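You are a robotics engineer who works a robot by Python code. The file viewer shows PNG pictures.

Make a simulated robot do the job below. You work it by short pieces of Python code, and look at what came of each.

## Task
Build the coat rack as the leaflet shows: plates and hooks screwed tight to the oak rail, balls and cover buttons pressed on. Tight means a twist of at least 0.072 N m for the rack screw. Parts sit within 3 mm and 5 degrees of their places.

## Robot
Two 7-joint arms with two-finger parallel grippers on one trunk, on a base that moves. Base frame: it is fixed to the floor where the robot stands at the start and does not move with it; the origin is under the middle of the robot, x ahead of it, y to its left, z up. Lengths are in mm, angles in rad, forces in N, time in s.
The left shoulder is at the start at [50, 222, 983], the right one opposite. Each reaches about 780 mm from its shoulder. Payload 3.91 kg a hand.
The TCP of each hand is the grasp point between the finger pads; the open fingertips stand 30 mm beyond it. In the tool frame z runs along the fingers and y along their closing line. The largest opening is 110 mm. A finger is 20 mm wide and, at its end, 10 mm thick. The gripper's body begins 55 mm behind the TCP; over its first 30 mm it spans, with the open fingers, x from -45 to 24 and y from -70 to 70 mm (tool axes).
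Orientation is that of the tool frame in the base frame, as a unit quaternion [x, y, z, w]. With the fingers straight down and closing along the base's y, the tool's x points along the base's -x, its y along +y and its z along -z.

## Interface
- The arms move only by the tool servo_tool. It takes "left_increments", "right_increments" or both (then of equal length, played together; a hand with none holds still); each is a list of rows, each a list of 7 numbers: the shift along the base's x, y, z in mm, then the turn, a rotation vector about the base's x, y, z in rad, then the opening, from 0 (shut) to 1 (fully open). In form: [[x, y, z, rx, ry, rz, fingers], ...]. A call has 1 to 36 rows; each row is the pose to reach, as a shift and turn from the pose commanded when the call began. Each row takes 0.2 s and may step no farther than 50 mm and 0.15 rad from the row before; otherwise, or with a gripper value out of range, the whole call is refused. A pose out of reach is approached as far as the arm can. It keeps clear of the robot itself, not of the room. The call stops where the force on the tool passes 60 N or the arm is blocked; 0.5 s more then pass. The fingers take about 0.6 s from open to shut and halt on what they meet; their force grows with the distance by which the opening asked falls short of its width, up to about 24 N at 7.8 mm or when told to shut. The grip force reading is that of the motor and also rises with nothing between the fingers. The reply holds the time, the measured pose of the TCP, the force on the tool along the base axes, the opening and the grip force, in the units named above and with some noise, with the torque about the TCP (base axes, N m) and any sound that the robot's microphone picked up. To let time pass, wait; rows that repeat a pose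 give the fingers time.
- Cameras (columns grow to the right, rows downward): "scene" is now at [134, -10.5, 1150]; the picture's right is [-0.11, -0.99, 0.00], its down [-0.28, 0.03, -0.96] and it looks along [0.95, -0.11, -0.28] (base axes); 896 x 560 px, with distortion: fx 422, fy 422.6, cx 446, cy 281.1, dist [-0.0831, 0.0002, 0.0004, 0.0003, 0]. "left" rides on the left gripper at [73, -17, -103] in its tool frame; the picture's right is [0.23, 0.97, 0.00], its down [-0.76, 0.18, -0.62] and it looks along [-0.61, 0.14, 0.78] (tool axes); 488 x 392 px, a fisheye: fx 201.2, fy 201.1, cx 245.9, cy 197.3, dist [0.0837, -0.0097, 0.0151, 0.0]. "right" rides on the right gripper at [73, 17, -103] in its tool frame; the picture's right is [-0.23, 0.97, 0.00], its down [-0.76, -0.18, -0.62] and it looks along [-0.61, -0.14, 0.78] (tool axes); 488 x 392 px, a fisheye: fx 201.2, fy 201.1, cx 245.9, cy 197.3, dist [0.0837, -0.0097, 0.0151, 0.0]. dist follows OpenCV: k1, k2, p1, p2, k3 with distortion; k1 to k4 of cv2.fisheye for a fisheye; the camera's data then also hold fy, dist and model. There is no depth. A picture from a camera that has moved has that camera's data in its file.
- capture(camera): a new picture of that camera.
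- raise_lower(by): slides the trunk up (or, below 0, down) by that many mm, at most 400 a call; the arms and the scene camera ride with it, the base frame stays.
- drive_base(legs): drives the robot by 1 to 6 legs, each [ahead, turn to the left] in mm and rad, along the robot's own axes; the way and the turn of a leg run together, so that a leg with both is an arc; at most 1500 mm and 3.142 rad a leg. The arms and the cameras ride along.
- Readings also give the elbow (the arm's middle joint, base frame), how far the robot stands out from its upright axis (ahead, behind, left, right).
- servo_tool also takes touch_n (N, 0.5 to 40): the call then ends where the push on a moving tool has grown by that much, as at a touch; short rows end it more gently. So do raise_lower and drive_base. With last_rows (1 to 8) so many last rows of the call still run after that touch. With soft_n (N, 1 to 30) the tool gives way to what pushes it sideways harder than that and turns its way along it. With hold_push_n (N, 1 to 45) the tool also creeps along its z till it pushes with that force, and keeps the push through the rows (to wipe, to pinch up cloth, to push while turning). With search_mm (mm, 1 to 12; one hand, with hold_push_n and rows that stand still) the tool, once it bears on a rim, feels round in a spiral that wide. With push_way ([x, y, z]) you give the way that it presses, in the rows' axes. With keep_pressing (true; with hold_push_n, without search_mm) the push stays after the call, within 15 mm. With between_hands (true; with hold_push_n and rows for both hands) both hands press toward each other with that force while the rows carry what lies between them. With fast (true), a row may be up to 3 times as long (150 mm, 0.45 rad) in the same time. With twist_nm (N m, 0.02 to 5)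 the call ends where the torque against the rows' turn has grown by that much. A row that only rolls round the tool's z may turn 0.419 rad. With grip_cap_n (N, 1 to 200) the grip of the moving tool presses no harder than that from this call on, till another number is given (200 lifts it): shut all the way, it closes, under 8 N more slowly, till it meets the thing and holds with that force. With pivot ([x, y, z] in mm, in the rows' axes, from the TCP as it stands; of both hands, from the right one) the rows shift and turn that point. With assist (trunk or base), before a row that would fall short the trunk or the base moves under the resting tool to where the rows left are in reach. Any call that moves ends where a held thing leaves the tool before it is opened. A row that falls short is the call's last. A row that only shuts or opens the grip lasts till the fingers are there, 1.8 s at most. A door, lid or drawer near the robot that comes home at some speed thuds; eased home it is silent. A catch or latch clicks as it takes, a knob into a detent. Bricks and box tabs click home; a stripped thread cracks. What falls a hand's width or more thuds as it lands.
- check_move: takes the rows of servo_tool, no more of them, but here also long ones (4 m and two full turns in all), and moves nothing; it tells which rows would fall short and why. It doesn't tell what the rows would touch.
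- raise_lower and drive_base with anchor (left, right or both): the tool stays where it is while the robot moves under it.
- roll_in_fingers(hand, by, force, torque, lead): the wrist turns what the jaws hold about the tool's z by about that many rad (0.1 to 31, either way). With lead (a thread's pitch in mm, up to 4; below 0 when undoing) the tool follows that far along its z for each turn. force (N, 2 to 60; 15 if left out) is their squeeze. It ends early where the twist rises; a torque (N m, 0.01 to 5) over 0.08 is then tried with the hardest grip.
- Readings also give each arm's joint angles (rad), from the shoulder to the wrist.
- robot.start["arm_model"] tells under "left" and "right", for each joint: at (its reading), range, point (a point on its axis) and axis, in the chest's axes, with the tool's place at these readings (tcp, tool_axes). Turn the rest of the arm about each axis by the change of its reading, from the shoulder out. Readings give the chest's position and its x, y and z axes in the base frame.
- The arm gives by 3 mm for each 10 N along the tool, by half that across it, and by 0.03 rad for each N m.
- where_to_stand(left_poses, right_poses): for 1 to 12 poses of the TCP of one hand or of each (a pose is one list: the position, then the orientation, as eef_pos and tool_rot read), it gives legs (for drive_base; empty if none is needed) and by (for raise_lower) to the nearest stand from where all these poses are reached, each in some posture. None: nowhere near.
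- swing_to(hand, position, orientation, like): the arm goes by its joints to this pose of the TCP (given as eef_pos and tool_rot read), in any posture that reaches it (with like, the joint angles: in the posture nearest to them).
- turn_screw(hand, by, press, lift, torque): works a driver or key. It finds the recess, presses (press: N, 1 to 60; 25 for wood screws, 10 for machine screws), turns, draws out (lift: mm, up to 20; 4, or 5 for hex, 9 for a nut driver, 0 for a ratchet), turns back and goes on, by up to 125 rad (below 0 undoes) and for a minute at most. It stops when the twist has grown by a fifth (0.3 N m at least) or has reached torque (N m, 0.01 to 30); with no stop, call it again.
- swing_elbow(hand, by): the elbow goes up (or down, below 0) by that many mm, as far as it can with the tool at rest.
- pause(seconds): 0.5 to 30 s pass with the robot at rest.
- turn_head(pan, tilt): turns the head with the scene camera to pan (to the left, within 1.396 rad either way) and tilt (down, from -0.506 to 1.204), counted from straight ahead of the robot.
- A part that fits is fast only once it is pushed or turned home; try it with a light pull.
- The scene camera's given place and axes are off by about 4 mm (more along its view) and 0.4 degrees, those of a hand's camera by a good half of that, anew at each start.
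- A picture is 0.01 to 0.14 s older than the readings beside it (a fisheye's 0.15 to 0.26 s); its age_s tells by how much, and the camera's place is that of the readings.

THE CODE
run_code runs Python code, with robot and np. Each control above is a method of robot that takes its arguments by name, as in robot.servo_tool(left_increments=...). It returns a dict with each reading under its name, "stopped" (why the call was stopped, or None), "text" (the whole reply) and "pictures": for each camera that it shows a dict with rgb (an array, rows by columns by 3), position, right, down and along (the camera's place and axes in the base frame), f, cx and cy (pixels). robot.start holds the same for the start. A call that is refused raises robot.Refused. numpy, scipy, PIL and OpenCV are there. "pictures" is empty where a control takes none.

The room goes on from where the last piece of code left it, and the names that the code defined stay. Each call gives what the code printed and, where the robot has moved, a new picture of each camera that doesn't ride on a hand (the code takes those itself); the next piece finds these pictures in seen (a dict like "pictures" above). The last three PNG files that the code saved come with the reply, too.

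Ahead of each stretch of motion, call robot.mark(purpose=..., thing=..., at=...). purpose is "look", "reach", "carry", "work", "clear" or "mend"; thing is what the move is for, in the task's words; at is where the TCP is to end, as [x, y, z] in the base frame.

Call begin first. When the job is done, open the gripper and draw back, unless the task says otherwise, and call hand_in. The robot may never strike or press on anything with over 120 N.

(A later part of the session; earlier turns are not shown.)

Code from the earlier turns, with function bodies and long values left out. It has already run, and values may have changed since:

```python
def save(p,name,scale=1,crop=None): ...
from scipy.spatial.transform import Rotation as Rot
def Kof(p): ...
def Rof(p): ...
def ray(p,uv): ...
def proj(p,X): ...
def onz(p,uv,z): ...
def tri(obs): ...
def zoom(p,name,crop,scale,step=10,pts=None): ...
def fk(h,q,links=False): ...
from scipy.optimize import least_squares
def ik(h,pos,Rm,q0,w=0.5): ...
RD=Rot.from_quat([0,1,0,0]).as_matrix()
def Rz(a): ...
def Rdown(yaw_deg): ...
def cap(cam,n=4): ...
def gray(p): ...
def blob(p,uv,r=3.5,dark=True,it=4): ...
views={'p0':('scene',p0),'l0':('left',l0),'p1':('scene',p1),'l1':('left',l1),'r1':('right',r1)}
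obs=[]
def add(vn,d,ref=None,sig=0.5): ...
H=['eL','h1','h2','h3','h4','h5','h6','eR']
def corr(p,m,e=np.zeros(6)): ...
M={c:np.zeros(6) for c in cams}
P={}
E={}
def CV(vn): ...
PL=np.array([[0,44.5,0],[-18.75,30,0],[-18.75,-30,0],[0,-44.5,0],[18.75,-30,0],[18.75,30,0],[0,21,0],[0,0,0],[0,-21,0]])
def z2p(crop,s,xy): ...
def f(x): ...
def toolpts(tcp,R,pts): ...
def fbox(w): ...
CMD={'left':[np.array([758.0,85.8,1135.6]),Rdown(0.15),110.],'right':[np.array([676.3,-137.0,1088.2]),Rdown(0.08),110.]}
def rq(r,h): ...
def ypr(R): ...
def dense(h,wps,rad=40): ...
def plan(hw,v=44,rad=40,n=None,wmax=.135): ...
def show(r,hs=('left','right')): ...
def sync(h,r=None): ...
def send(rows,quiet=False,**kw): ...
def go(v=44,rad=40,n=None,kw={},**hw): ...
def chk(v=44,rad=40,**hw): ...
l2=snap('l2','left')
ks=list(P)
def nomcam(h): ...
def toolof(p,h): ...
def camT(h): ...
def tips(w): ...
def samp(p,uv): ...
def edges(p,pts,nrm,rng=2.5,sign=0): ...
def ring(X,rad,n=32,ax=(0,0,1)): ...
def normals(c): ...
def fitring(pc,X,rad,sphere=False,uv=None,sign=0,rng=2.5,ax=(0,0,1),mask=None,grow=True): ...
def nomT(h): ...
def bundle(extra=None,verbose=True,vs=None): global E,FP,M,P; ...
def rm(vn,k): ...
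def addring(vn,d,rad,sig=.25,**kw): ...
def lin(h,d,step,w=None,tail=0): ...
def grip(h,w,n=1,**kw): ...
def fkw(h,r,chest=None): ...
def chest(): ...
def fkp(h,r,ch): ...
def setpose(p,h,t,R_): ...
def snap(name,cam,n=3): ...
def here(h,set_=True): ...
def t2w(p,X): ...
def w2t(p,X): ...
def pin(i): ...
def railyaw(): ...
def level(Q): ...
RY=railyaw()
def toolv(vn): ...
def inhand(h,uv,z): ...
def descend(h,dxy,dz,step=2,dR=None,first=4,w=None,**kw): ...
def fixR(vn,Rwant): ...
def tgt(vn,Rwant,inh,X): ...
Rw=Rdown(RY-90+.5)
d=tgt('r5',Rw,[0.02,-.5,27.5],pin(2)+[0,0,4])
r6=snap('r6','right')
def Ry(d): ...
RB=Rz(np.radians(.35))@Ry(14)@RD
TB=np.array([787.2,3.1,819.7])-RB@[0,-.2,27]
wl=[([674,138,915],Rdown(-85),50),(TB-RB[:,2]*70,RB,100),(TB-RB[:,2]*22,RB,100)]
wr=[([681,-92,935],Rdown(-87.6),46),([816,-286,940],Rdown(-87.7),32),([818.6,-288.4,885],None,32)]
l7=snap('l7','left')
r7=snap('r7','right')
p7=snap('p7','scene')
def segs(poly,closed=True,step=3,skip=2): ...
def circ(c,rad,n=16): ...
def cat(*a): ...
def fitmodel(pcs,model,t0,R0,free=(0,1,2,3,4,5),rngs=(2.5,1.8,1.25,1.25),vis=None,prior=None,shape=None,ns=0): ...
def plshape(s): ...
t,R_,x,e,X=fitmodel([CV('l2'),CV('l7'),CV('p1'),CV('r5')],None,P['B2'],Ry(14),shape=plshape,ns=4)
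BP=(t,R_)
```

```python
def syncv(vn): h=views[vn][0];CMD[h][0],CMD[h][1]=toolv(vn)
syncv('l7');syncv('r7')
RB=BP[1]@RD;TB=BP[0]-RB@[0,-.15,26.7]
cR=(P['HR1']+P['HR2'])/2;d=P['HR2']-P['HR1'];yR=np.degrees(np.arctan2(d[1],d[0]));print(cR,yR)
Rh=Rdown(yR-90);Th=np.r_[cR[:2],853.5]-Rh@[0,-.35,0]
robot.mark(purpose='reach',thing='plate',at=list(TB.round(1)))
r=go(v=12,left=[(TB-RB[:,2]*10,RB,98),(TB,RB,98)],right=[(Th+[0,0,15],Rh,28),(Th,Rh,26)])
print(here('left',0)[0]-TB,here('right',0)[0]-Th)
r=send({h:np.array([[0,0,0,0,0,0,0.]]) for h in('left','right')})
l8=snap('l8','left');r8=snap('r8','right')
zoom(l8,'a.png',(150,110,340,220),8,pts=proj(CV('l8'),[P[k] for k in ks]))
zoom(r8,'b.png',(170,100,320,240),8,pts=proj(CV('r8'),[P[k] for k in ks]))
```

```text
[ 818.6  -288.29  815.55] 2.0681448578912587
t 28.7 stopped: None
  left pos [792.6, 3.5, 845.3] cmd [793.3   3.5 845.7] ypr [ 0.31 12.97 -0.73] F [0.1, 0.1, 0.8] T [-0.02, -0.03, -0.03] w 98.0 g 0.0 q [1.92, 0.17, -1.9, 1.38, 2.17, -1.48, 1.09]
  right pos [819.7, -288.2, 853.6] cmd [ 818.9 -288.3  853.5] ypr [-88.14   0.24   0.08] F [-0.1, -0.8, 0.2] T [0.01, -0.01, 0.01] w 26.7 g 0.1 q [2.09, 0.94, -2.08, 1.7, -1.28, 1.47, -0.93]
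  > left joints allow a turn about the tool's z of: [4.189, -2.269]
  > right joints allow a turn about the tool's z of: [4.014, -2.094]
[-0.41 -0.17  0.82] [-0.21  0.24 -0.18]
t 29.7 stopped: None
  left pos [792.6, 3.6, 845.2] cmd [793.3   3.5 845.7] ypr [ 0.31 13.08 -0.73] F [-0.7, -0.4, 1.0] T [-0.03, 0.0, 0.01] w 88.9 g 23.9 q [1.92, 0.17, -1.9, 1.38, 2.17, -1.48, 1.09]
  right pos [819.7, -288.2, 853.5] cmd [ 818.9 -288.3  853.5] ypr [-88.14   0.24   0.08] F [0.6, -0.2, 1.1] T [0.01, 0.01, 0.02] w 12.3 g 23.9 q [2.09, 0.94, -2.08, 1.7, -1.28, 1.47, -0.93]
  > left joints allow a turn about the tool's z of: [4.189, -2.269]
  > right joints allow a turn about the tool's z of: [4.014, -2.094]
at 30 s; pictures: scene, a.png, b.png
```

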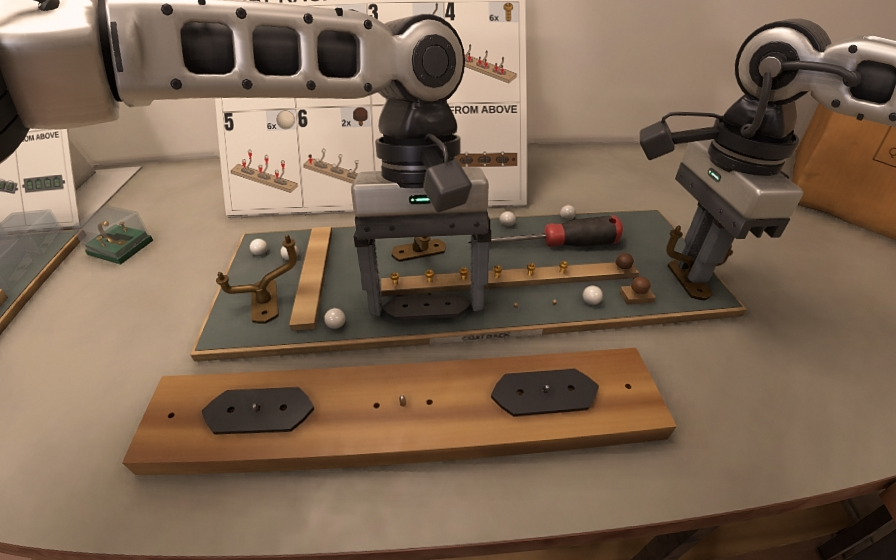

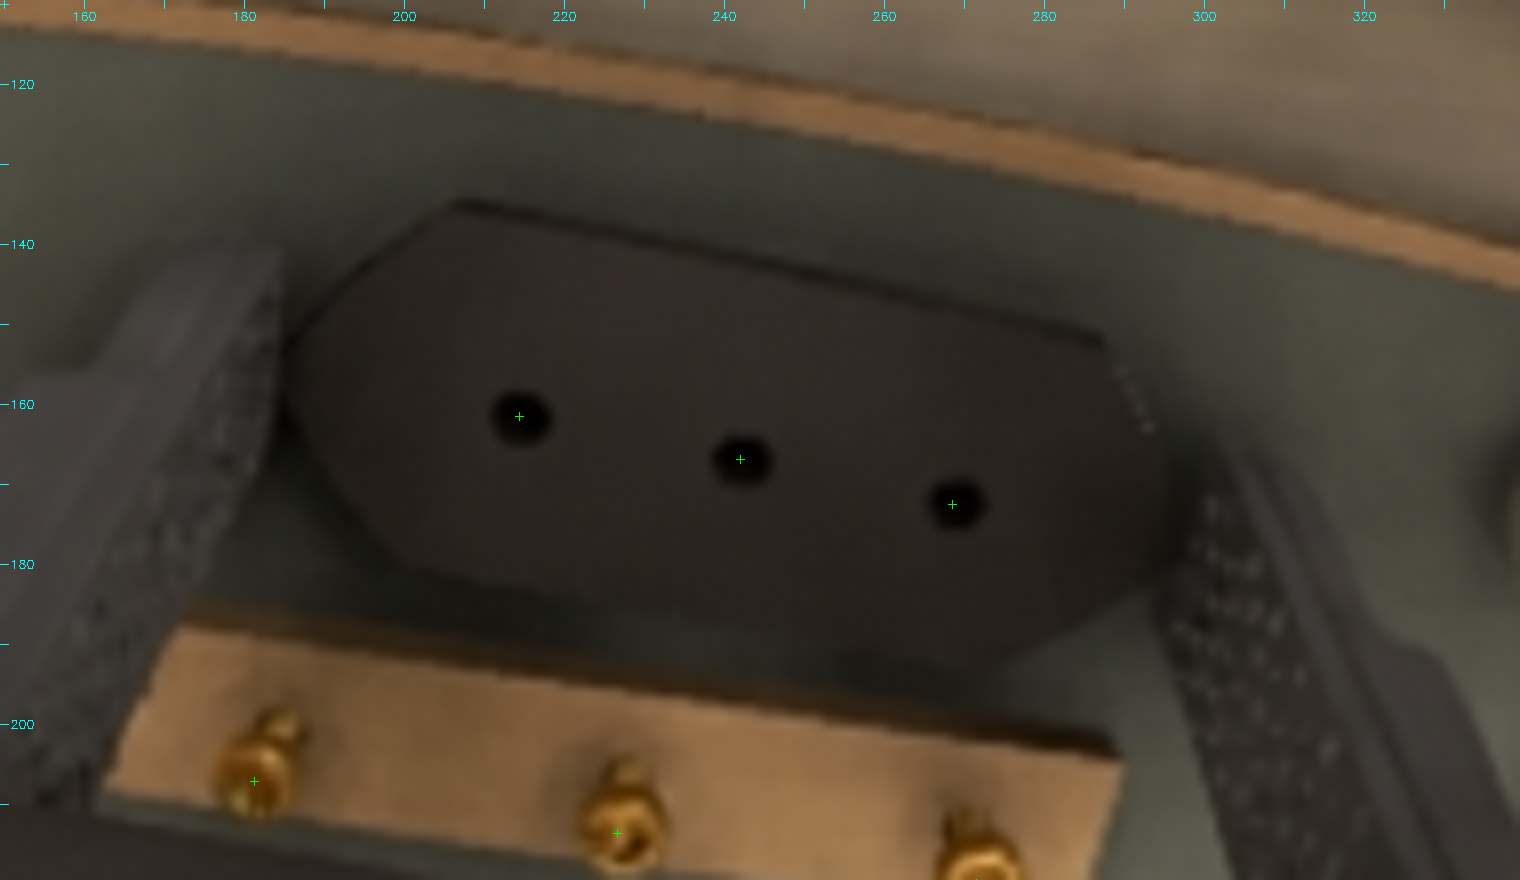

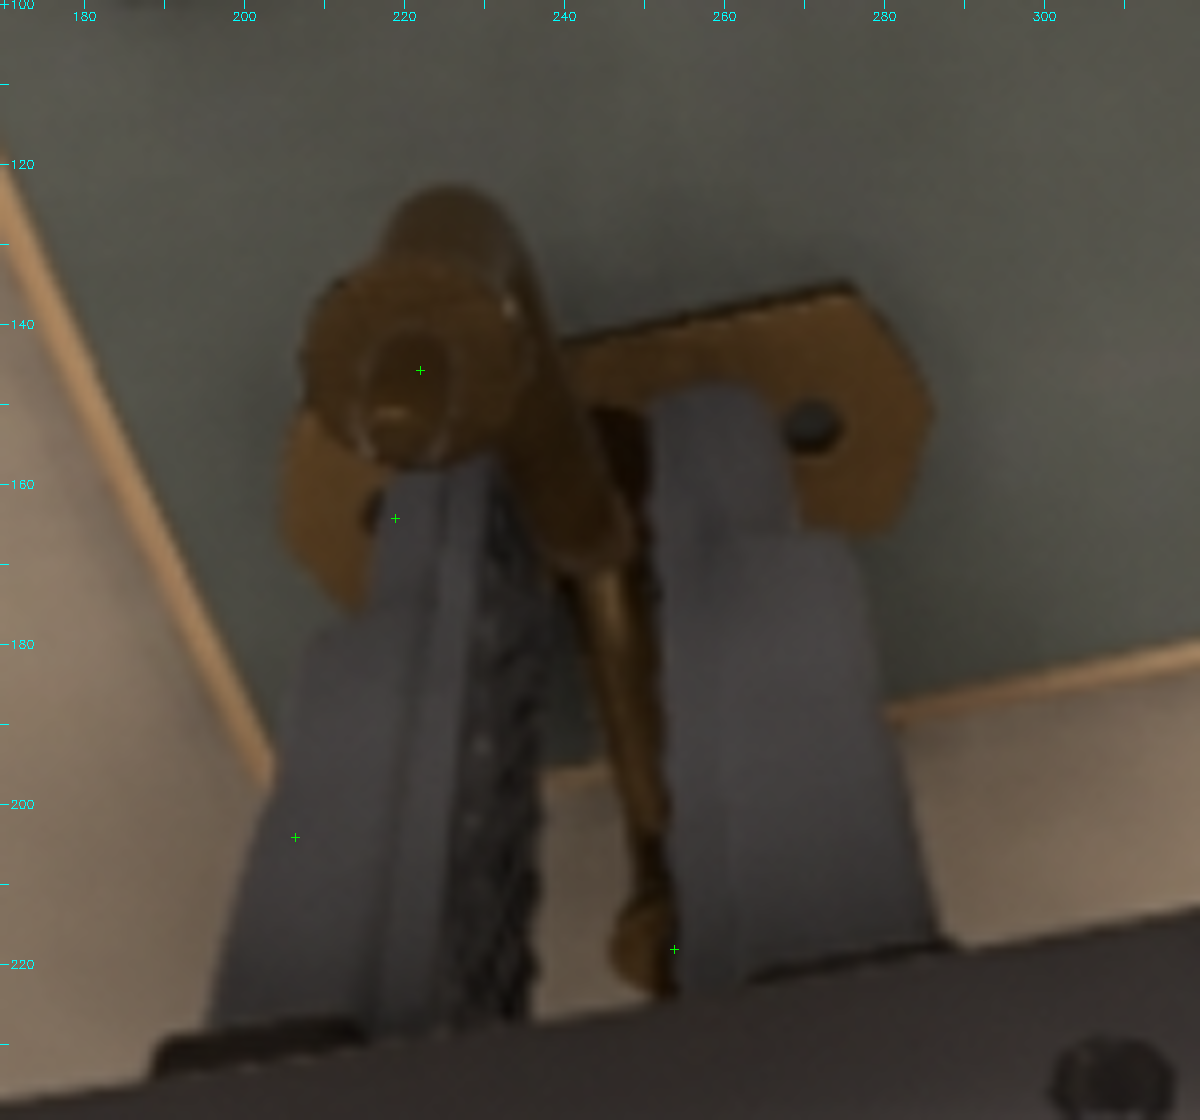

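```python
PLM=plshape([.17,1.31,.95,.06])
def tview(vn):
    h,p_=views[vn];ct=camT(h);ct['rgb']=p_['rgb'];ct.pop('_f',None);return ct
t,R_,x,e,X=fitmodel([tview('l8')],PLM,np.array([0,-.1,27]),RD.T,prior=[2,2,1,5,5,5]);print(t,Rot.from_matrix(R_@RD).as_euler('zyx',degrees=True),e)
here('left')
Rw=Rdown(RY);T=pin(1)+[0,0,4+27+17]
robot.mark(purpose='carry',thing='plate',at=list((T-[0,0,17]).round(1)))
r=go(v=26,rad=25,left=[(CMD['left'][0]+[2,0,45],None,0),(T+[6,-1,28],Rw,0),(T,Rw,0)])
l9=snap('l9','left')
t,R_,x,e,X=fitmodel([tview('l9')],PLM,t,R_,prior=[2,2,1,5,5,5]);print(t,Rot.from_matrix(R_@RD).as_euler('zyx',degrees=True),e);INB=(t,R_)
zoom(l9,'a.png',(60,60,440,240),4,pts=np.vstack([proj(CV('l9'),[P[k] for k in ks]),proj(tview('l9'),X)]))
```

```text
[-0.76 -0.27 26.98] [-0.14 -0.14  0.09] 0.05425837326236184
t 31.9 stopped: None
  left pos [677.2, 22.4, 865.3] cmd [676.5  23.4 867.1] ypr [ 2.06  0.11 -0.23] F [0.2, -0.1, -0.3] T [-0.01, 0.01, 0.01] w 88.9 g 23.8 q [2.18, 0.32, -1.89, 2.05, 2.06, -1.23, 1.59]
  > left joints allow a turn about the tool's z of: [4.712, -1.92]
[-0.72 -0.26 26.98] [0.03 0.03 0.35] 0.05877962568827283
at 32 s; pictures: scene, a.png
```

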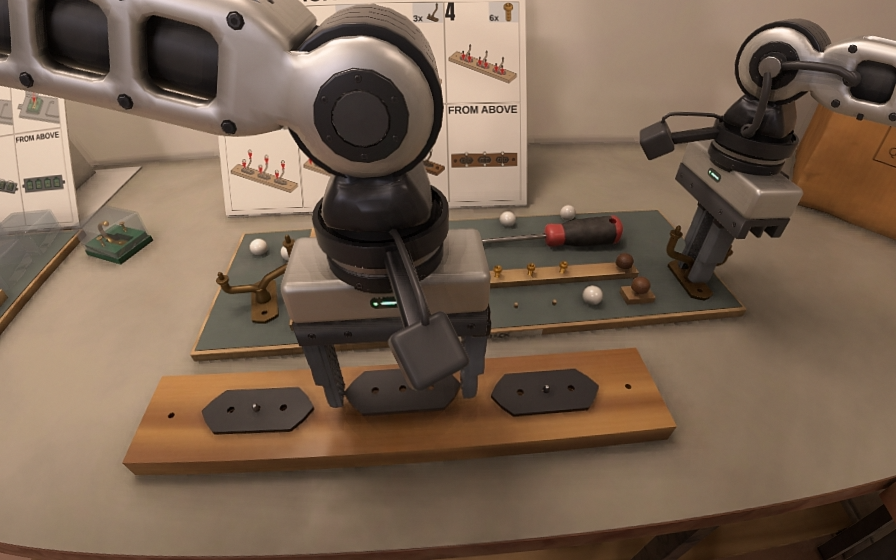

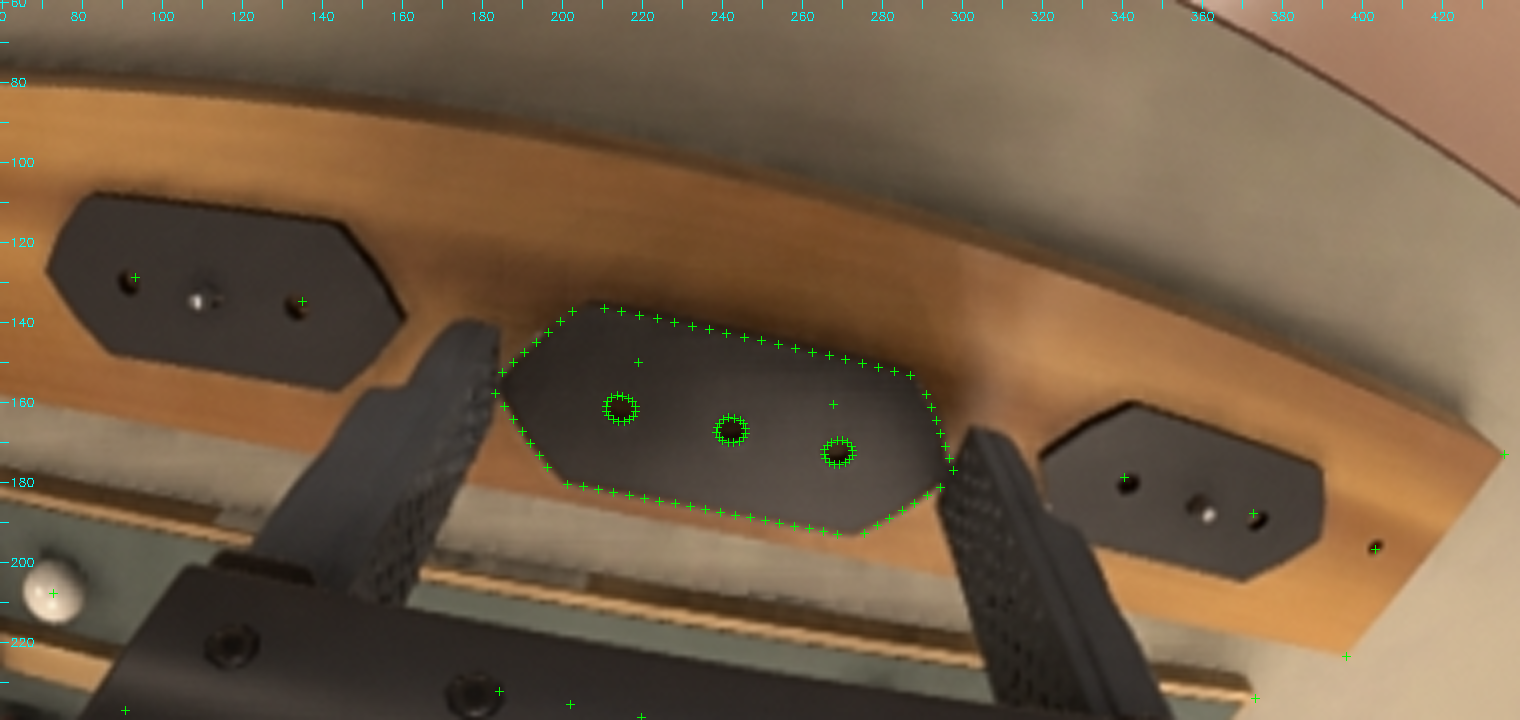

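```python
RAIL={'c':np.mean([P[k] for k in H],0),'yaw':railyaw()}
def railpt(s,dx=0,dz=0): return RAIL['c']+Rz(np.radians(RAIL['yaw']))@[dx,s,dz]
def pin(i): return railpt([115,0,-115][i])
def railshape(s=(0,0)):
    return cat(segs([[-40-s[0],210+s[1],0],[-40-s[0],-210-s[1],0],[40+s[0],-210-s[1],0],[40+s[0],210+s[1],0]],step=6),circ((0,186,0),2.5),circ((0,-186,0),2.5))
t,R_,x,e,X=fitmodel([CV('p1'),CV('p7'),CV('l1'),CV('r1')],None,RAIL['c'],Rz(np.radians(RAIL['yaw'])),shape=railshape,ns=2);print('rail',t,RAIL,x,e)
RSH=x[6:].copy()
PLP={}
for i,vs in((0,['p7','l9','l7']),(2,['p7','l9'])):
    t,R_,x,e,X=fitmodel([CV(v) for v in vs],PLM,pin(i)+[0,0,3.5],Rz(np.radians(RAIL['yaw'])),free=(0,1,2,5));print(i,x,'yaw err deg',np.degrees(x[5]/100),e);PLP[i]=(t,R_)
def fingervis(w):
    def vis(i,pc,X):
        t,R_=pc['tool'];Q=(X-t)@R_;o=(pc['position']-t)@R_;ok=np.ones(len(X),bool)
        for s in np.linspace(.02,1,90):
            Y=o+(Q-o)*s;ay=np.abs(Y[:,1])
            ok&=~((np.abs(Y[:,0])<12)&(ay>w/2-2)&(ay<w/2+np.where(Y[:,2]<2,18,12))&(Y[:,2]<32))
            ok&=~((Y[:,0]<26)&(Y[:,0]>-47)&(ay<74)&(Y[:,2]<-52))
        return ok
    return vis
def localize(vn,models,w,hide=None,prior=(.6,.6,.5,.15,.15,.2)):
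    E[vn]=np.zeros(6);pc=CV(vn);c=pc['tool'][0];Q=np.vstack([m[0]@R_.T+t for m,t,R_ in models])-c;T=np.vstack([m[1]@R_.T for m,t,R_ in models])
    fv=fingervis(w)
    t,R_,x,e,X=fitmodel([pc],(Q,T),c,np.eye(3),prior=np.array(prior)/2,vis=lambda i,p_,X:fv(i,p_,X)&(True if hide is None else ~hide(proj(p_,X))))
    o=views[vn][1]['position'];E[vn]=np.r_[R_.T@(o-t)+c-o,Rot.from_matrix(R_.T).as_rotvec()*1000];print(vn,'loc',x,'res',round(e,3));return X
def railm(): return (railshape(RSH),RAIL['c'],Rz(np.radians(RAIL['yaw'])))
X=localize('l9',[railm()]+[(PLM,)+PLP[i] for i in PLP],89,hide=lambda u:(u[:,0]>175)&(u[:,0]<305)&(u[:,1]>130))
Rw=Rdown(RAIL['yaw']);d=tgt('l9',Rw,INB[0],pin(1)+[0,0,3.6]);print(d,ypr(toolv('l9')[1]))
```

```text
rail [676.55  23.24 819.15] {'c': array([676.57,  23.36, 819.13]), 'yaw': np.float64(1.7757486037857686)} [-0.02 -0.12  0.02  0.1  -0.7   0.01 -0.15 -0.04] 0.055076562587039794
0 [ 0.45 -0.31  0.48  0.    0.   -0.77] yaw err deg -0.44194218039704636 0.15319718268404847
2 [-0.39  0.69  0.85  0.    0.    1.57] yaw err deg 0.9009861814503791 0.2995853485369154
l9 loc [-1.12  0.24 -0.71 -0.   -1.32 -0.05] res 0.094
[ -1.26   1.11 -17.05] [ 2.08  0.86 -0.16]
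at 32 s; pictures: none, as the robot has not moved
```

```python
def prism(poly,th,step=3,side='bottom',holes=()):
    # returns pts,tangents,outward normal,drop ; poly counter-clockwise or not
    Q,T=segs(poly,step=step);N=np.c_[T[:,1],-T[:,0],0*T[:,0]];N*=np.sign((N*(Q-np.mean(poly,0))).sum(1))[:,None]
    D=np.full(len(Q),th if side=='bottom' else np.nan)
    for c,rr in holes:
        q,t=circ(c,rr);Q=np.vstack([Q,q]);T=np.vstack([T,t]);N=np.vstack([N,0*q]);D=np.r_[D,np.zeros(len(q))]
    return Q,T,N,D
def xf(m,t,R_): return m[0]@R_.T+t,m[1]@R_.T,m[2]@R_.T,m[3]
def cat4(*a): return tuple(np.concatenate([x[i] for x in a]) for i in range(4))
def hexa(w,l,m,z=0): return np.array([[0,l,z],[-w,m,z],[-w,-m,z],[0,-l,z],[w,-m,z],[w,m,z]])
def fitmodel(pcs,model,t0,R0,free=(0,1,2,3,4,5),rngs=(2.5,1.8,1.25,1.25),vis=None,prior=None,shape=None,ns=0,sig=.6):
    x=np.zeros(6+ns);free=list(free)+list(range(6,6+ns));pr=np.array(prior,float) if prior is not None else np.full(6+ns,20.)
    def W(x,pc):
        m=model if shape is None else shape(x[6:]);R_=Rot.from_rotvec(x[3:6]/100).as_matrix()@R0;Q,T,N,D=xf(m,t0+x[:3],R_)
        fr=((pc['position']-Q)*N).sum(1)>0;use=~(fr&np.isnan(D))
        return Q-np.where(fr,np.nan_to_num(D),0)[:,None]*R_[:,2],T,R_,use
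    for rg in rngs:
        D=[]
        for i,pc in enumerate(pcs):
            X,T,_,ok=W(x,pc);c=proj(pc,X);tg=proj(pc,X+.2*T)-c;tg/=np.linalg.norm(tg,axis=1)[:,None];n=np.c_[tg[:,1],-tg[:,0]]
            ok=ok&(c[:,0]>4)&(c[:,1]>4)&(c[:,0]<pc['rgb'].shape[1]-4)&(c[:,1]<pc['rgb'].shape[0]-4)
            if pc['model']=='fisheye': ok&=np.hypot(c[:,0]-245.9,c[:,1]-197.3)<238
            if vis: ok&=vis(i,pc,X)
            off,wt=edges(pc,c[ok],n[ok],rg);D.append((pc,ok,c[ok]+n[ok]*off[:,None],n[ok],np.minimum(wt/np.median(wt),1)))
        def res(y):
            z=x.copy();z[free]=y
            return np.concatenate([((proj(pc,W(z,pc)[0][ok])-e)*n).sum(1) for pc,ok,e,n,w in D])
        w0=np.concatenate([d[4] for d in D]);y=x[free];e=res(y)
        J=np.array([(res(y+1e-3*np.eye(len(y))[k])-e)/1e-3 for k in range(len(y))]).T;dy=np.zeros(len(y))
        for it in range(8):
            w=w0/(1+((e+J@dy)/(max(.3,rg*.6**it*.6)))**2)/sig**2;Pi=1/pr[free]**2
            dy=np.linalg.solve(J.T@(J*w[:,None])+np.diag(Pi),-J.T@(w*e)-Pi*y)
        x[free]=y+dy
    X,_,R_,_=W(x,pcs[0]);return t0+x[:3],R_,x,np.median(np.abs(e+J@dy)),X[D[0][1]]
def plshape(s): return prism(hexa(19+s[0],45.8+s[1],31+s[2]),3.5+s[4],holes=[((0,y,0),2.75+s[3]) for y in(-21,0,21)])
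t,R_,x,e,X=fitmodel([CV('l2'),CV('l7'),CV('p1'),CV('r5')],None,BP[0],BP[1],shape=plshape,ns=5);print('B',x,e)
PLM=plshape(x[6:]*[1,1,1,1,1]);PSH=x[6:]
PLO=prism(hexa(19+PSH[0],45.8+PSH[1],31+PSH[2]),3.5+PSH[4],holes=[((0,y,0),2.75) for y in(-21,21)])
RM=prism(np.array([[-39.9,210,0],[-39.9,-210,0],[39.9,-210,0],[39.9,210,0.]]),20,step=6,side=None,holes=[((0,y,0),2.5) for y in(186,-186)])
def railm(): return (RM,RAIL['c'],Rz(np.radians(RAIL['yaw'])))
def localize(vn,models,w,hide=None,prior=(.6,.6,.5,.15,.15,.2)):
    E[vn]=np.zeros(6);pc=CV(vn);c=pc['tool'][0] if 'tool' in pc else RAIL['c'];m=cat4(*[xf(m,t-c,R_) for m,t,R_ in models])
    fv=fingervis(w) if 'tool' in pc else (lambda *a:True)
    t,R_,x,e,X=fitmodel([pc],m,c,np.eye(3),prior=prior,vis=lambda i,p_,X:fv(i,p_,X)&(True if hide is None else ~hide(proj(p_,X))))
    o=views[vn][1]['position'];E[vn]=np.r_[R_.T@(o-t)+c-o,Rot.from_matrix(R_.T).as_rotvec()*1000];print(vn,'loc',x,'res',round(e,3),len(X));return X
E['l9']=np.zeros(6)
for i,vs in((0,['p7','l7']),(2,['p7'])):
    t,R_,x,e,X=fitmodel([CV(v) for v in vs],PLO,pin(i)+[0,0,3.6],Rz(np.radians(RAIL['yaw'])),free=(0,1,5));print(i,x,'yaw err deg',np.degrees(x[5]/100),e);PLP[i]=(t,R_)
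X=localize('l9',[railm()]+[(PLO,)+PLP[i] for i in PLP],89,hide=lambda u:(u[:,0]>175)&(u[:,0]<305)&(u[:,1]>130))
t,R_,x,e,X2=fitmodel([tview('l9')],PLM,*INB,prior=[2,2,.4,5,5,5]);print(t,Rot.from_matrix(R_@RD).as_euler('zyx',degrees=True),e);INB=(t,R_)
Rw=Rdown(RAIL['yaw']);d=tgt('l9',Rw,INB[0],pin(1)+[0,0,3.6]);print(d,ypr(toolv('l9')[1]))
zoom(l9,'a.png',(60,60,440,240),4,pts=np.vstack([proj(l9|corr(l9,M['left']),X),proj(tview('l9'),X2)]))
```

```text
B [ 0.    0.01  0.01 -0.   -0.08 -0.02 -0.01  0.01 -0.11  0.01 -3.46] 0.12527842575129042
0 [ 0.71  0.01  0.    0.    0.   -0.74] yaw err deg -0.4217527442396478 0.21728800694290137
2 [ 0.7  -0.08  0.    0.    0.   -0.01] yaw err deg -0.003348796057174803 0.12354746796826052
l9 loc [-0.53  0.13 -0.67  0.03 -0.01 -0.02] res 0.091 271
[-0.71 -0.27 26.97] [ 0.03 -0.1   0.36] 0.0885787951459533
[ -0.65   0.99 -17.03] [ 2.06  0.11 -0.18]
at 32 s; pictures: a.png
```

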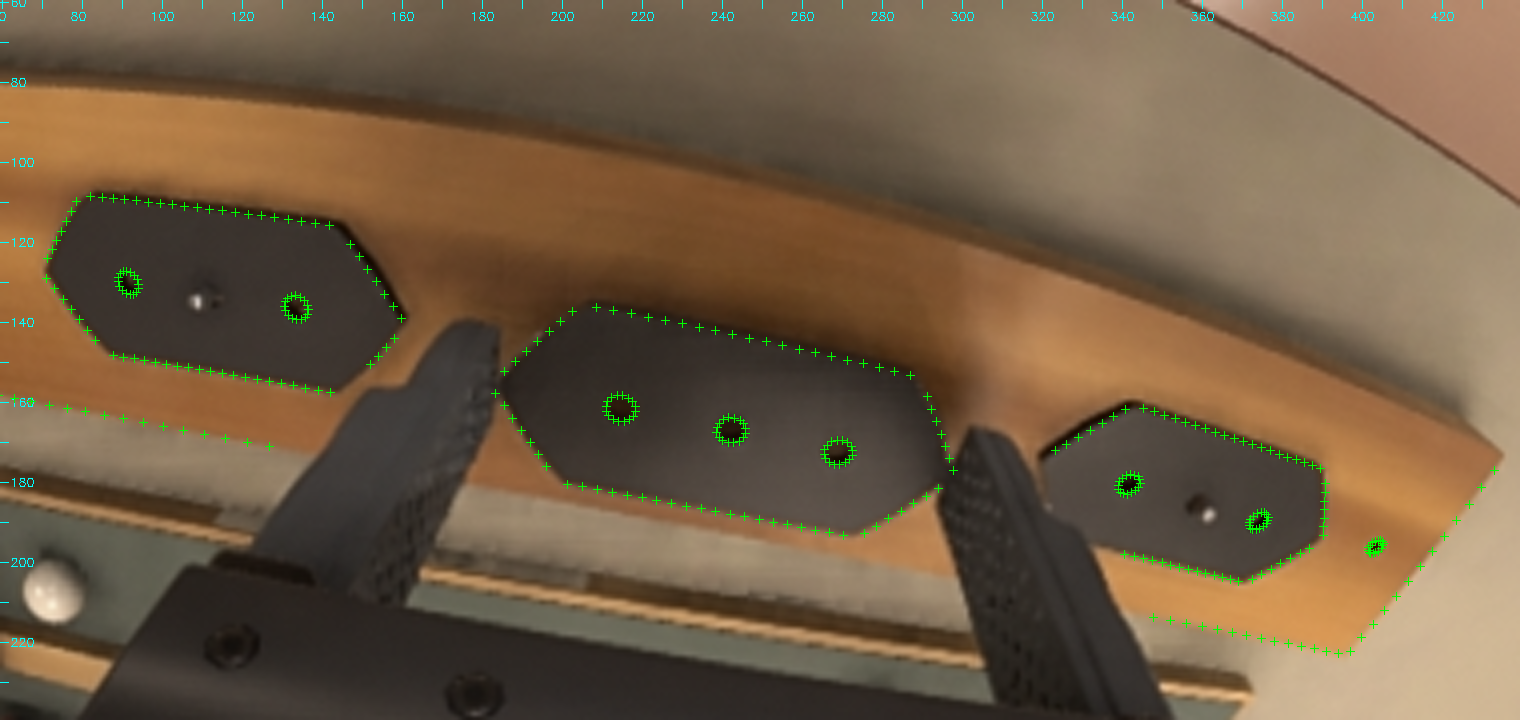

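```python
PLM=plshape(np.zeros(5));PLO=prism(hexa(19,45.8,31),3.5,holes=[((0,y,0),2.75) for y in(-21,21)])
E['l9']=np.zeros(6)
for i,vs in((0,['p7']),(2,['p7'])):
    t,R_,x,e,X=fitmodel([CV(v) for v in vs],PLO,pin(i)+[0,0,3.6],Rz(np.radians(RAIL['yaw'])),free=(0,1,5));print(i,x,'yaw err deg',np.degrees(x[5]/100),e);PLP[i]=(t,R_)
X=localize('l9',[railm()]+[(PLO,)+PLP[i] for i in PLP],89,hide=lambda u:(u[:,0]>175)&(u[:,0]<305)&(u[:,1]>130))
t,R_,x,e,X2=fitmodel([tview('l9')],PLM,*INB,prior=[2,2,.4,2,2,5]);print(t,Rot.from_matrix(R_@RD).as_euler('zyx',degrees=True),e);INB=(t,R_)
Rw=Rdown(RAIL['yaw']);d=tgt('l9',Rw,INB[0],pin(1)+[0,0,3.6]);print(d,ypr(toolv('l9')[1]))
assert np.abs(d[:2]).max()<2
r=descend('left',d,0,step=[3,5,6.5,8,10,12,14,15.3,16.2,17,17.8,18.6,19.4],dR=fixR('l9',Rw),touch_n=4)
print(here('left',0)[0])
l10=snap('l10','left')
zoom(l10,'a.png',(60,60,440,240),4)
```

```text
0 [ 0.73 -0.1   0.    0.    0.   -0.75] yaw err deg -0.43221762866425956 0.15557131064840685
2 [ 0.58 -0.07  0.    0.    0.   -0.07] yaw err deg -0.037562766303871 0.1700669856618205
l9 loc [-0.53  0.17 -0.64  0.02 -0.01 -0.  ] res 0.086 271
[-0.72 -0.23 27.05] [-0.15 -0.32  0.24] 0.11649156565078966
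[ -0.66   1.   -16.92] [ 2.05  0.1  -0.17]
t 34.9 stopped: stopped in row 13 (left hand): the force on the tool changed by as much as was asked; the commanded pose now lies on the row's line, as far along as the tool got
  left pos [676.4, 24.1, 849.7] cmd [676.4  24.1 849.7] ypr [ 1.72 -0.23  0.  ] F [-0.3, 0.4, -0.1] T [-0.02, 0.0, 0.02] w 88.9 g 24.0 q [2.15, 0.31, -1.92, 2.07, 2.01, -1.2, 1.61]
  > left joints allow a turn about the tool's z of: [4.712, -2.094]
  > stopped in row 13 (left hand): the force on the tool changed by as much as was asked; the commanded pose now lies on the row's line, as far along as the tool got
[676.12  23.52 850.88]
at 35 s; pictures: scene, a.png
```

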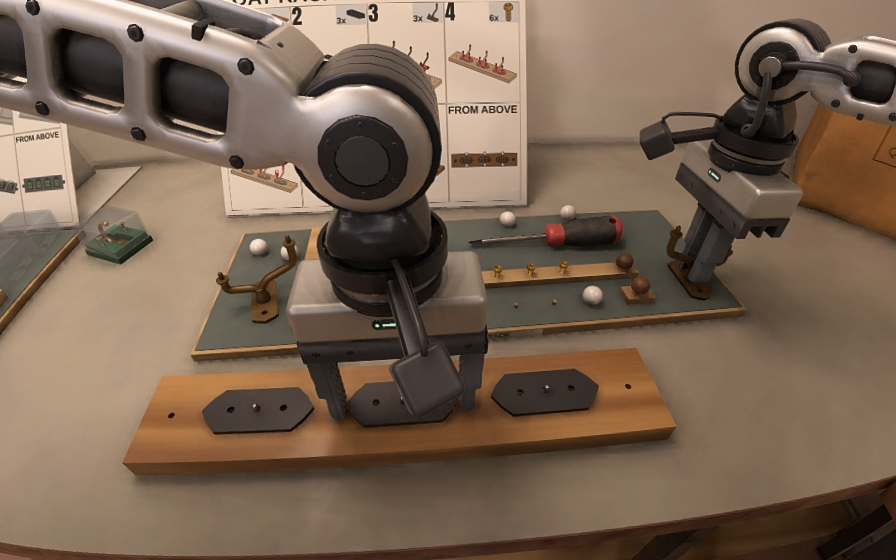

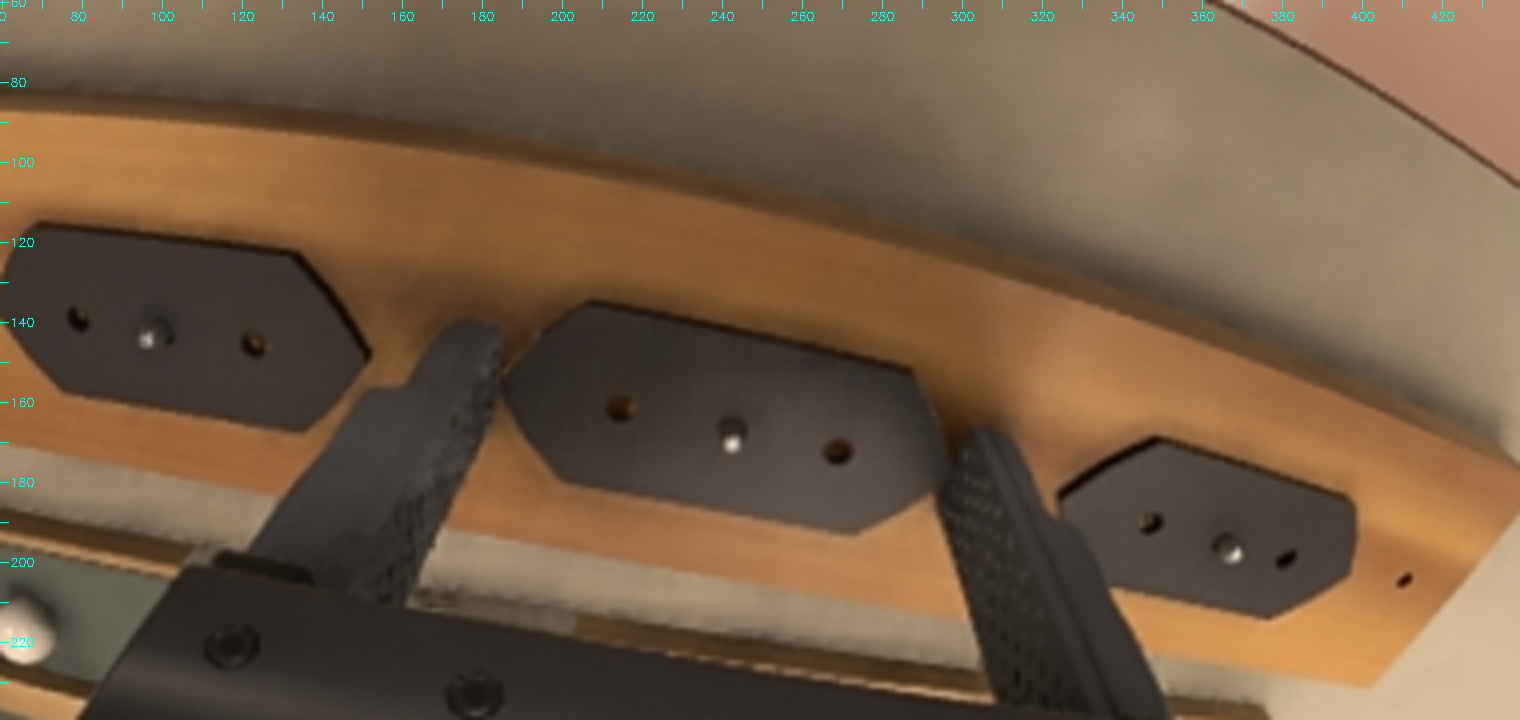

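```python
def hkshape(s,coll=True):
    m=prism(hexa(13+s[0],32+s[1],27+s[2]),3.3,step=2,holes=[((0,y,0),2.75) for y in(-21,21)])
    if coll:
        cs=[]
        for c in((39.7+s[3],0,60.6+s[4]),(-30.3+s[5],0,35+s[6])):
            q,t=circ(c,6.3+s[7],20);n=(q-np.array(c))/6.3;cs.append((q,t,n,np.full(20,1.5+s[8])))
        m=cat4(m,*cs)
    return m
RhR=Rz(np.radians(yR+90))
t,R_,x,e,X=fitmodel([CV('r7'),CV('r2'),CV('p1')],None,cR,RhR,free=(0,1,2,5),shape=hkshape,ns=9,prior=[1]*3+[3]*3+[2]*8+[1],vis=lambda i,pc,X:(fingervis(32)(i,pc,X) if i==0 else np.ones(len(X),bool)));print(t,x,e)
HSH=x[6:];HK=hkshape(HSH);HKR=(t,R_)
tt,Rt=r8['tool'];t0=(t-tt)@Rt;R0=Rt.T@R_
def tv(vn):
    ct=tview(vn);ct['tool']=(np.zeros(3),np.eye(3));return ct
t2,R2,x,e,X2=fitmodel([tv('r8')],HK,t0,R0,prior=[1,1,.5,2,2,2],vis=fingervis(12.3));print(t0,t2,x,e);INR=(t2,R2)
print(Rot.from_matrix(R2@Rz(np.pi)@RD).as_euler('zyx',degrees=True),R2)
save(np.hstack([zoom(r7,None,(190,100,300,230),7,pts=proj(CV('r7'),X)),zoom(r8,None,(190,110,300,240),7,pts=proj(tv('r8'),X2))]),'a.png')
```

```text
[ 818.45 -288.29  815.48] [-0.14  0.01 -0.08  0.    0.    0.3  -0.1   1.34  0.28  0.3   1.67  0.09  0.87 -0.52  0.18] 0.15949689393260624
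[-0.24 -0.14 37.84] [ 0.14 -0.07 37.78] [ 0.38  0.07 -0.06  0.05  0.43  0.18] 0.14291642685349149
[-0.24  0.24 -0.19] [[ 1. -0. -0.]
 [-0. -1. -0.]
 [-0.  0. -1.]]
at 35 s; pictures: a.png
```

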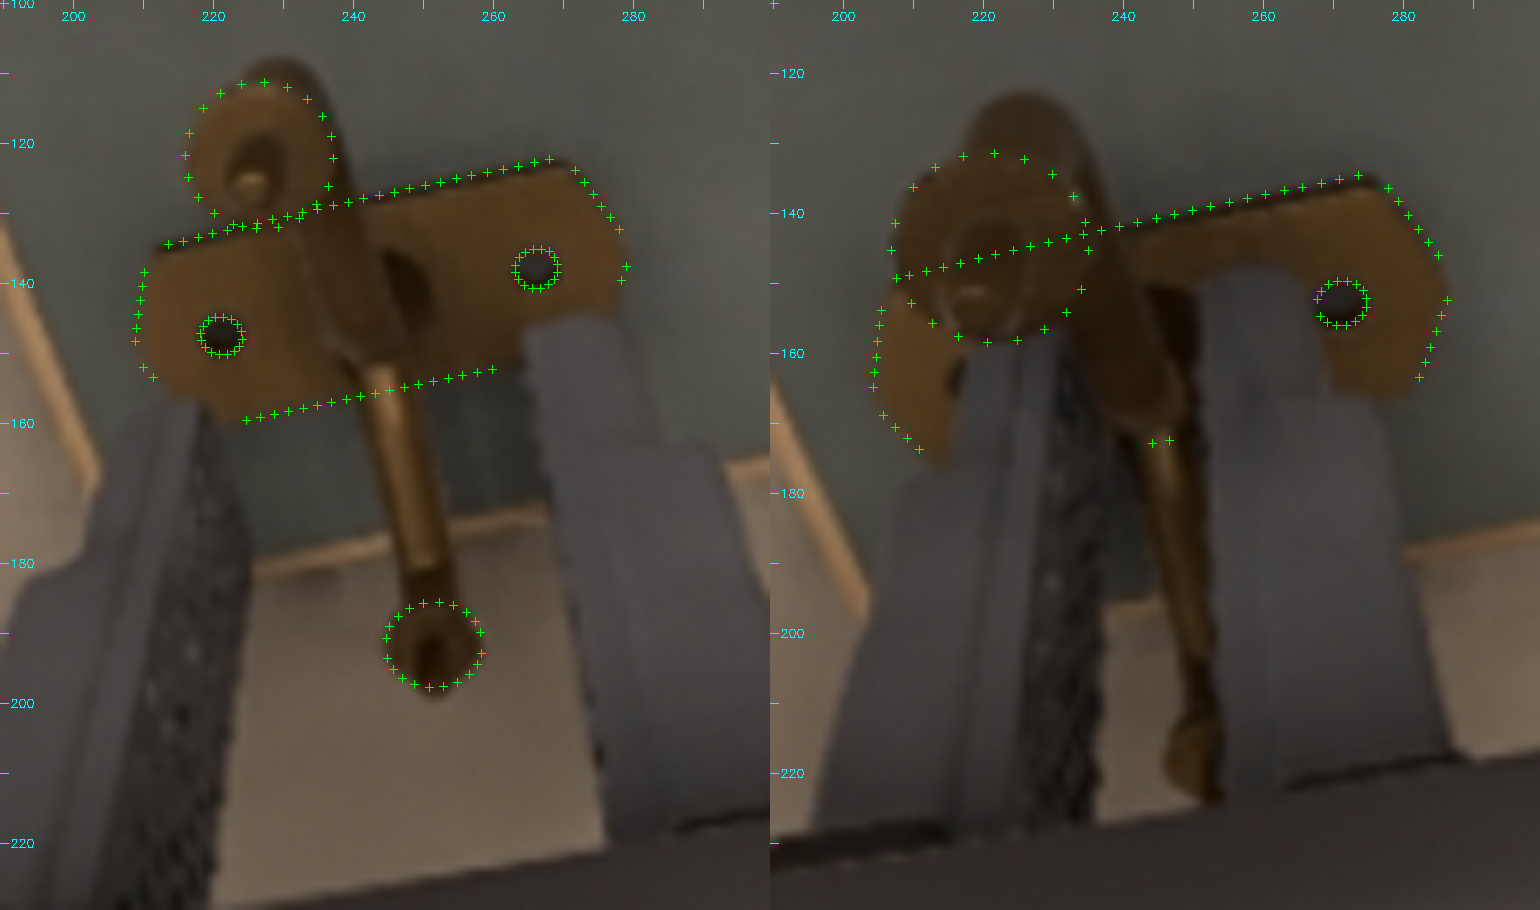

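```python
def visw(ws): return lambda i,pc,X:(fingervis(ws[i])(i,pc,X) if ws[i] else np.ones(len(X),bool))
t,R_,x,e,X=fitmodel([CV('l2'),CV('l5'),CV('l7'),CV('p1')],HK,np.array([809,169.7,815.4]),Rz(np.radians(-76)),free=(0,1,2,5),prior=[2,2,.3,1,1,5],vis=visw([50,37,100,0]));HKL=(t,R_);print(t,Rot.from_matrix(R_).as_euler('zyx',degrees=True),e)
a=zoom(l2,None,(310,70,440,190),6,pts=proj(CV('l2'),X))
t,R_,x,e,X=fitmodel([CV('l2'),CV('l3'),CV('p1')],HK,np.array([886.5,10.2,815.4]),Rz(np.radians(13.3)),free=(0,1,2,5),prior=[2,2,.3,1,1,5],vis=visw([50,46,0]));HKM=(t,R_);print(t,Rot.from_matrix(R_).as_euler('zyx',degrees=True),e)
b=zoom(l2,None,(110,100,240,220),6,pts=proj(CV('l2'),X));save(np.hstack([a,b]),'a.png')
def yawof(R_): return np.degrees(np.arctan2(R_[1,0],R_[0,0]))
here('left');here('right')
RL=Rdown(yawof(HKL[1]));TL=np.r_[HKL[0][:2],885]
Rr=Rdown(RAIL['yaw']-180);TR=np.r_[pin(2)[:2],877]
wl=[([677,24,900],Rdown(0),100),([800,160,945],RL,40),(TL+[0,0,45],RL,32),(TL,RL,32)]
wr=[([818.8,-288,905],Rdown(-90),0),([725,-150,925],Rdown(-160),0),(TR+[2,-3,35],Rr,0),(TR,Rr,0)]
chk(left=wl,right=wr)
rows=plan(dict(left=wl,right=wr),38,30)
for a,b in zip(rows['left'],rows['right']): print((CMD['left'][0]+a[:3]).round(0),np.degrees(a[5]).round(0),(CMD['right'][0]+b[:3]).round(0),np.degrees(b[5]).round(0))
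```

```text
[808.83 170.85 814.95] [-73.44   0.    -0.  ] 0.23293395128428335
[886.6   10.13 815.26] [14.81  0.   -0.  ] 0.18129577715101444
15 every row is in reach
[676.  24. 865.] -0.0 [ 819. -288.  874.] -1.0
[680.  28. 893.] -3.0 [ 813. -280.  902.] -6.0
[692.  40. 905.] -10.0 [ 803. -265.  908.] -13.0
[703.  53. 910.] -17.0 [ 793. -251.  910.] -21.0
[715.  66. 914.] -24.0 [ 783. -236.  913.] -28.0
[726.  79. 918.] -31.0 [ 773. -221.  915.] -36.0
[738.  91. 922.] -38.0 [ 763. -206.  917.] -43.0
[750. 104. 927.] -45.0 [ 753. -192.  919.] -51.0
[761. 117. 931.] -52.0 [ 743. -177.  921.] -58.0
[773. 130. 935.] -59.0 [ 733. -162.  923.] -66.0
[784. 143. 939.] -66.0 [ 721. -145.  922.] -73.0
[797. 157. 941.] -73.0 [ 705. -124.  919.] -80.0
[808. 170. 919.] -75.0 [ 687. -101.  910.] -88.0
[809. 171. 895.] -75.0 [681. -93. 888.] -90.0
[809. 171. 885.] -75.0 [680. -92. 877.] -90.0
at 35 s; pictures: scene, a.png
```

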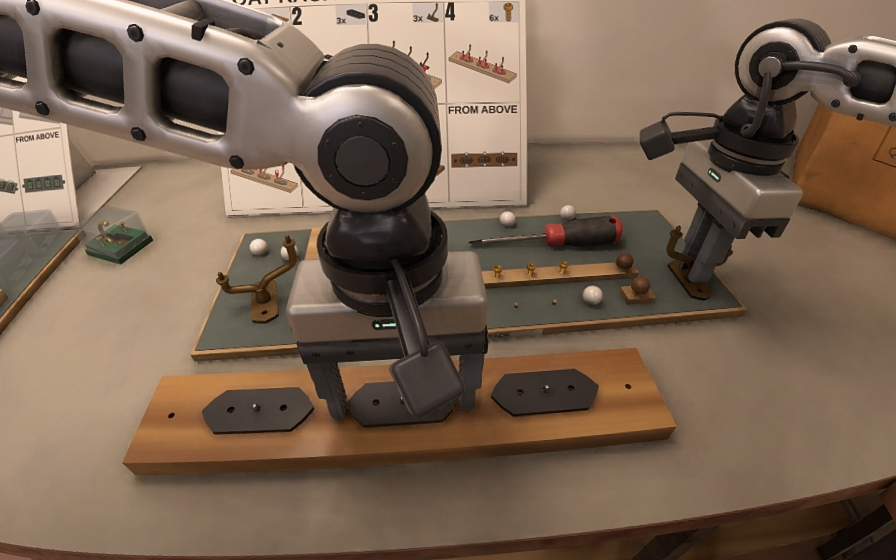

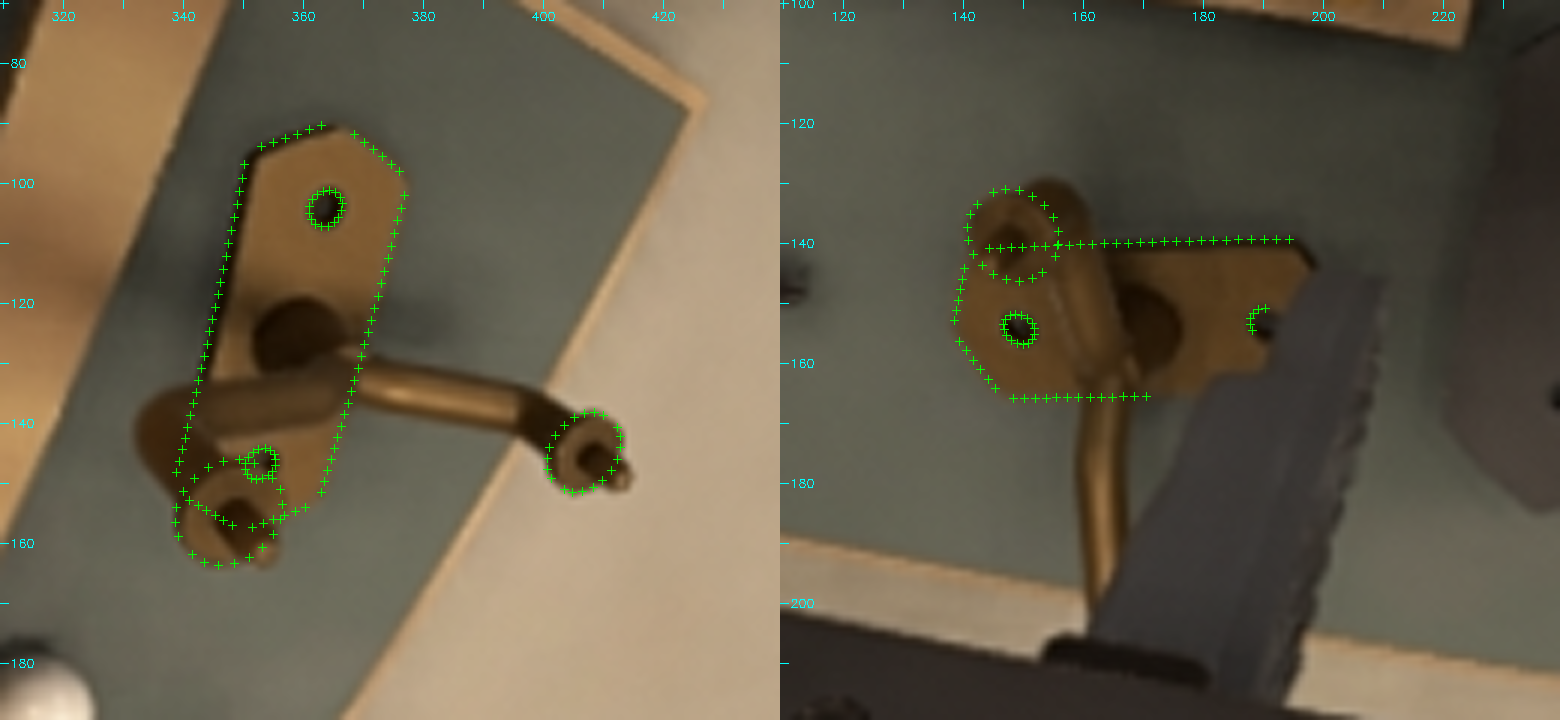

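```python
robot.mark(purpose='clear',thing='plate',at=[676,24,900])
r=grip('left',99,quiet=True)
robot.mark(purpose='carry',thing='hook',at=list((TR-[0,0,13]).round(1)))
r=go(v=38,rad=30,left=wl,right=wr)
l11=snap('l11','left');r11=snap('r11','right');p11=snap('p11','scene')
t2,R2,x,e,X2=fitmodel([tv('r11')],HK,*INR,prior=[1,1,.4,2,2,2],vis=fingervis(12.3));print(t2,x,e);INR=(t2,R2)
zoom(r11,'a.png',(60,20,440,250),4,pts=np.vstack([proj(CV('r11'),[P[k] for k in H]),proj(tv('r11'),X2)]))
t,R_,x,e,X=fitmodel([CV('l11')],HK,*HKL,free=(0,1,2,5),prior=[2,2,.3,1,1,5],vis=visw([32]));print(t,yawof(R_),e);HKL=(t,R_)
zoom(l11,'b.png',(140,80,360,250),5,pts=proj(CV('l11'),X))
```

```text
t 39.0 stopped: None
  left pos [808.2, 171.0, 884.8] cmd [808.8 170.9 885. ] ypr [-73.33  -0.09  -0.07] F [0.3, 0.3, -0.4] T [-0.02, 0.0, -0.02] w 32.5 g 0.0 q [1.95, 0.72, -1.77, 1.74, 1.86, -1.57, -0.28]
  right pos [679.7, -92.6, 874.8] cmd [680.1 -91.6 877. ] ypr [-177.94    0.     -0.  ] F [0.8, -0.9, -1.3] T [0.04, 0.02, 0.01] w 12.3 g 24.3 q [2.38, 0.51, -2.1, 2.17, -1.0, 1.16, 1.32]
  > left joints allow a turn about the tool's z of: [2.618, -3.491]
  > right joints allow a turn about the tool's z of: [2.094, -4.538]
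[-0.46 -0.24 37.99] [-0.6  -0.17  0.2   0.12 -0.38  0.33] 0.30988443992021303
[808.24 169.95 814.85] -73.2390760998584 0.24864658991227256
at 39 s; pictures: scene, a.png, b.png
```

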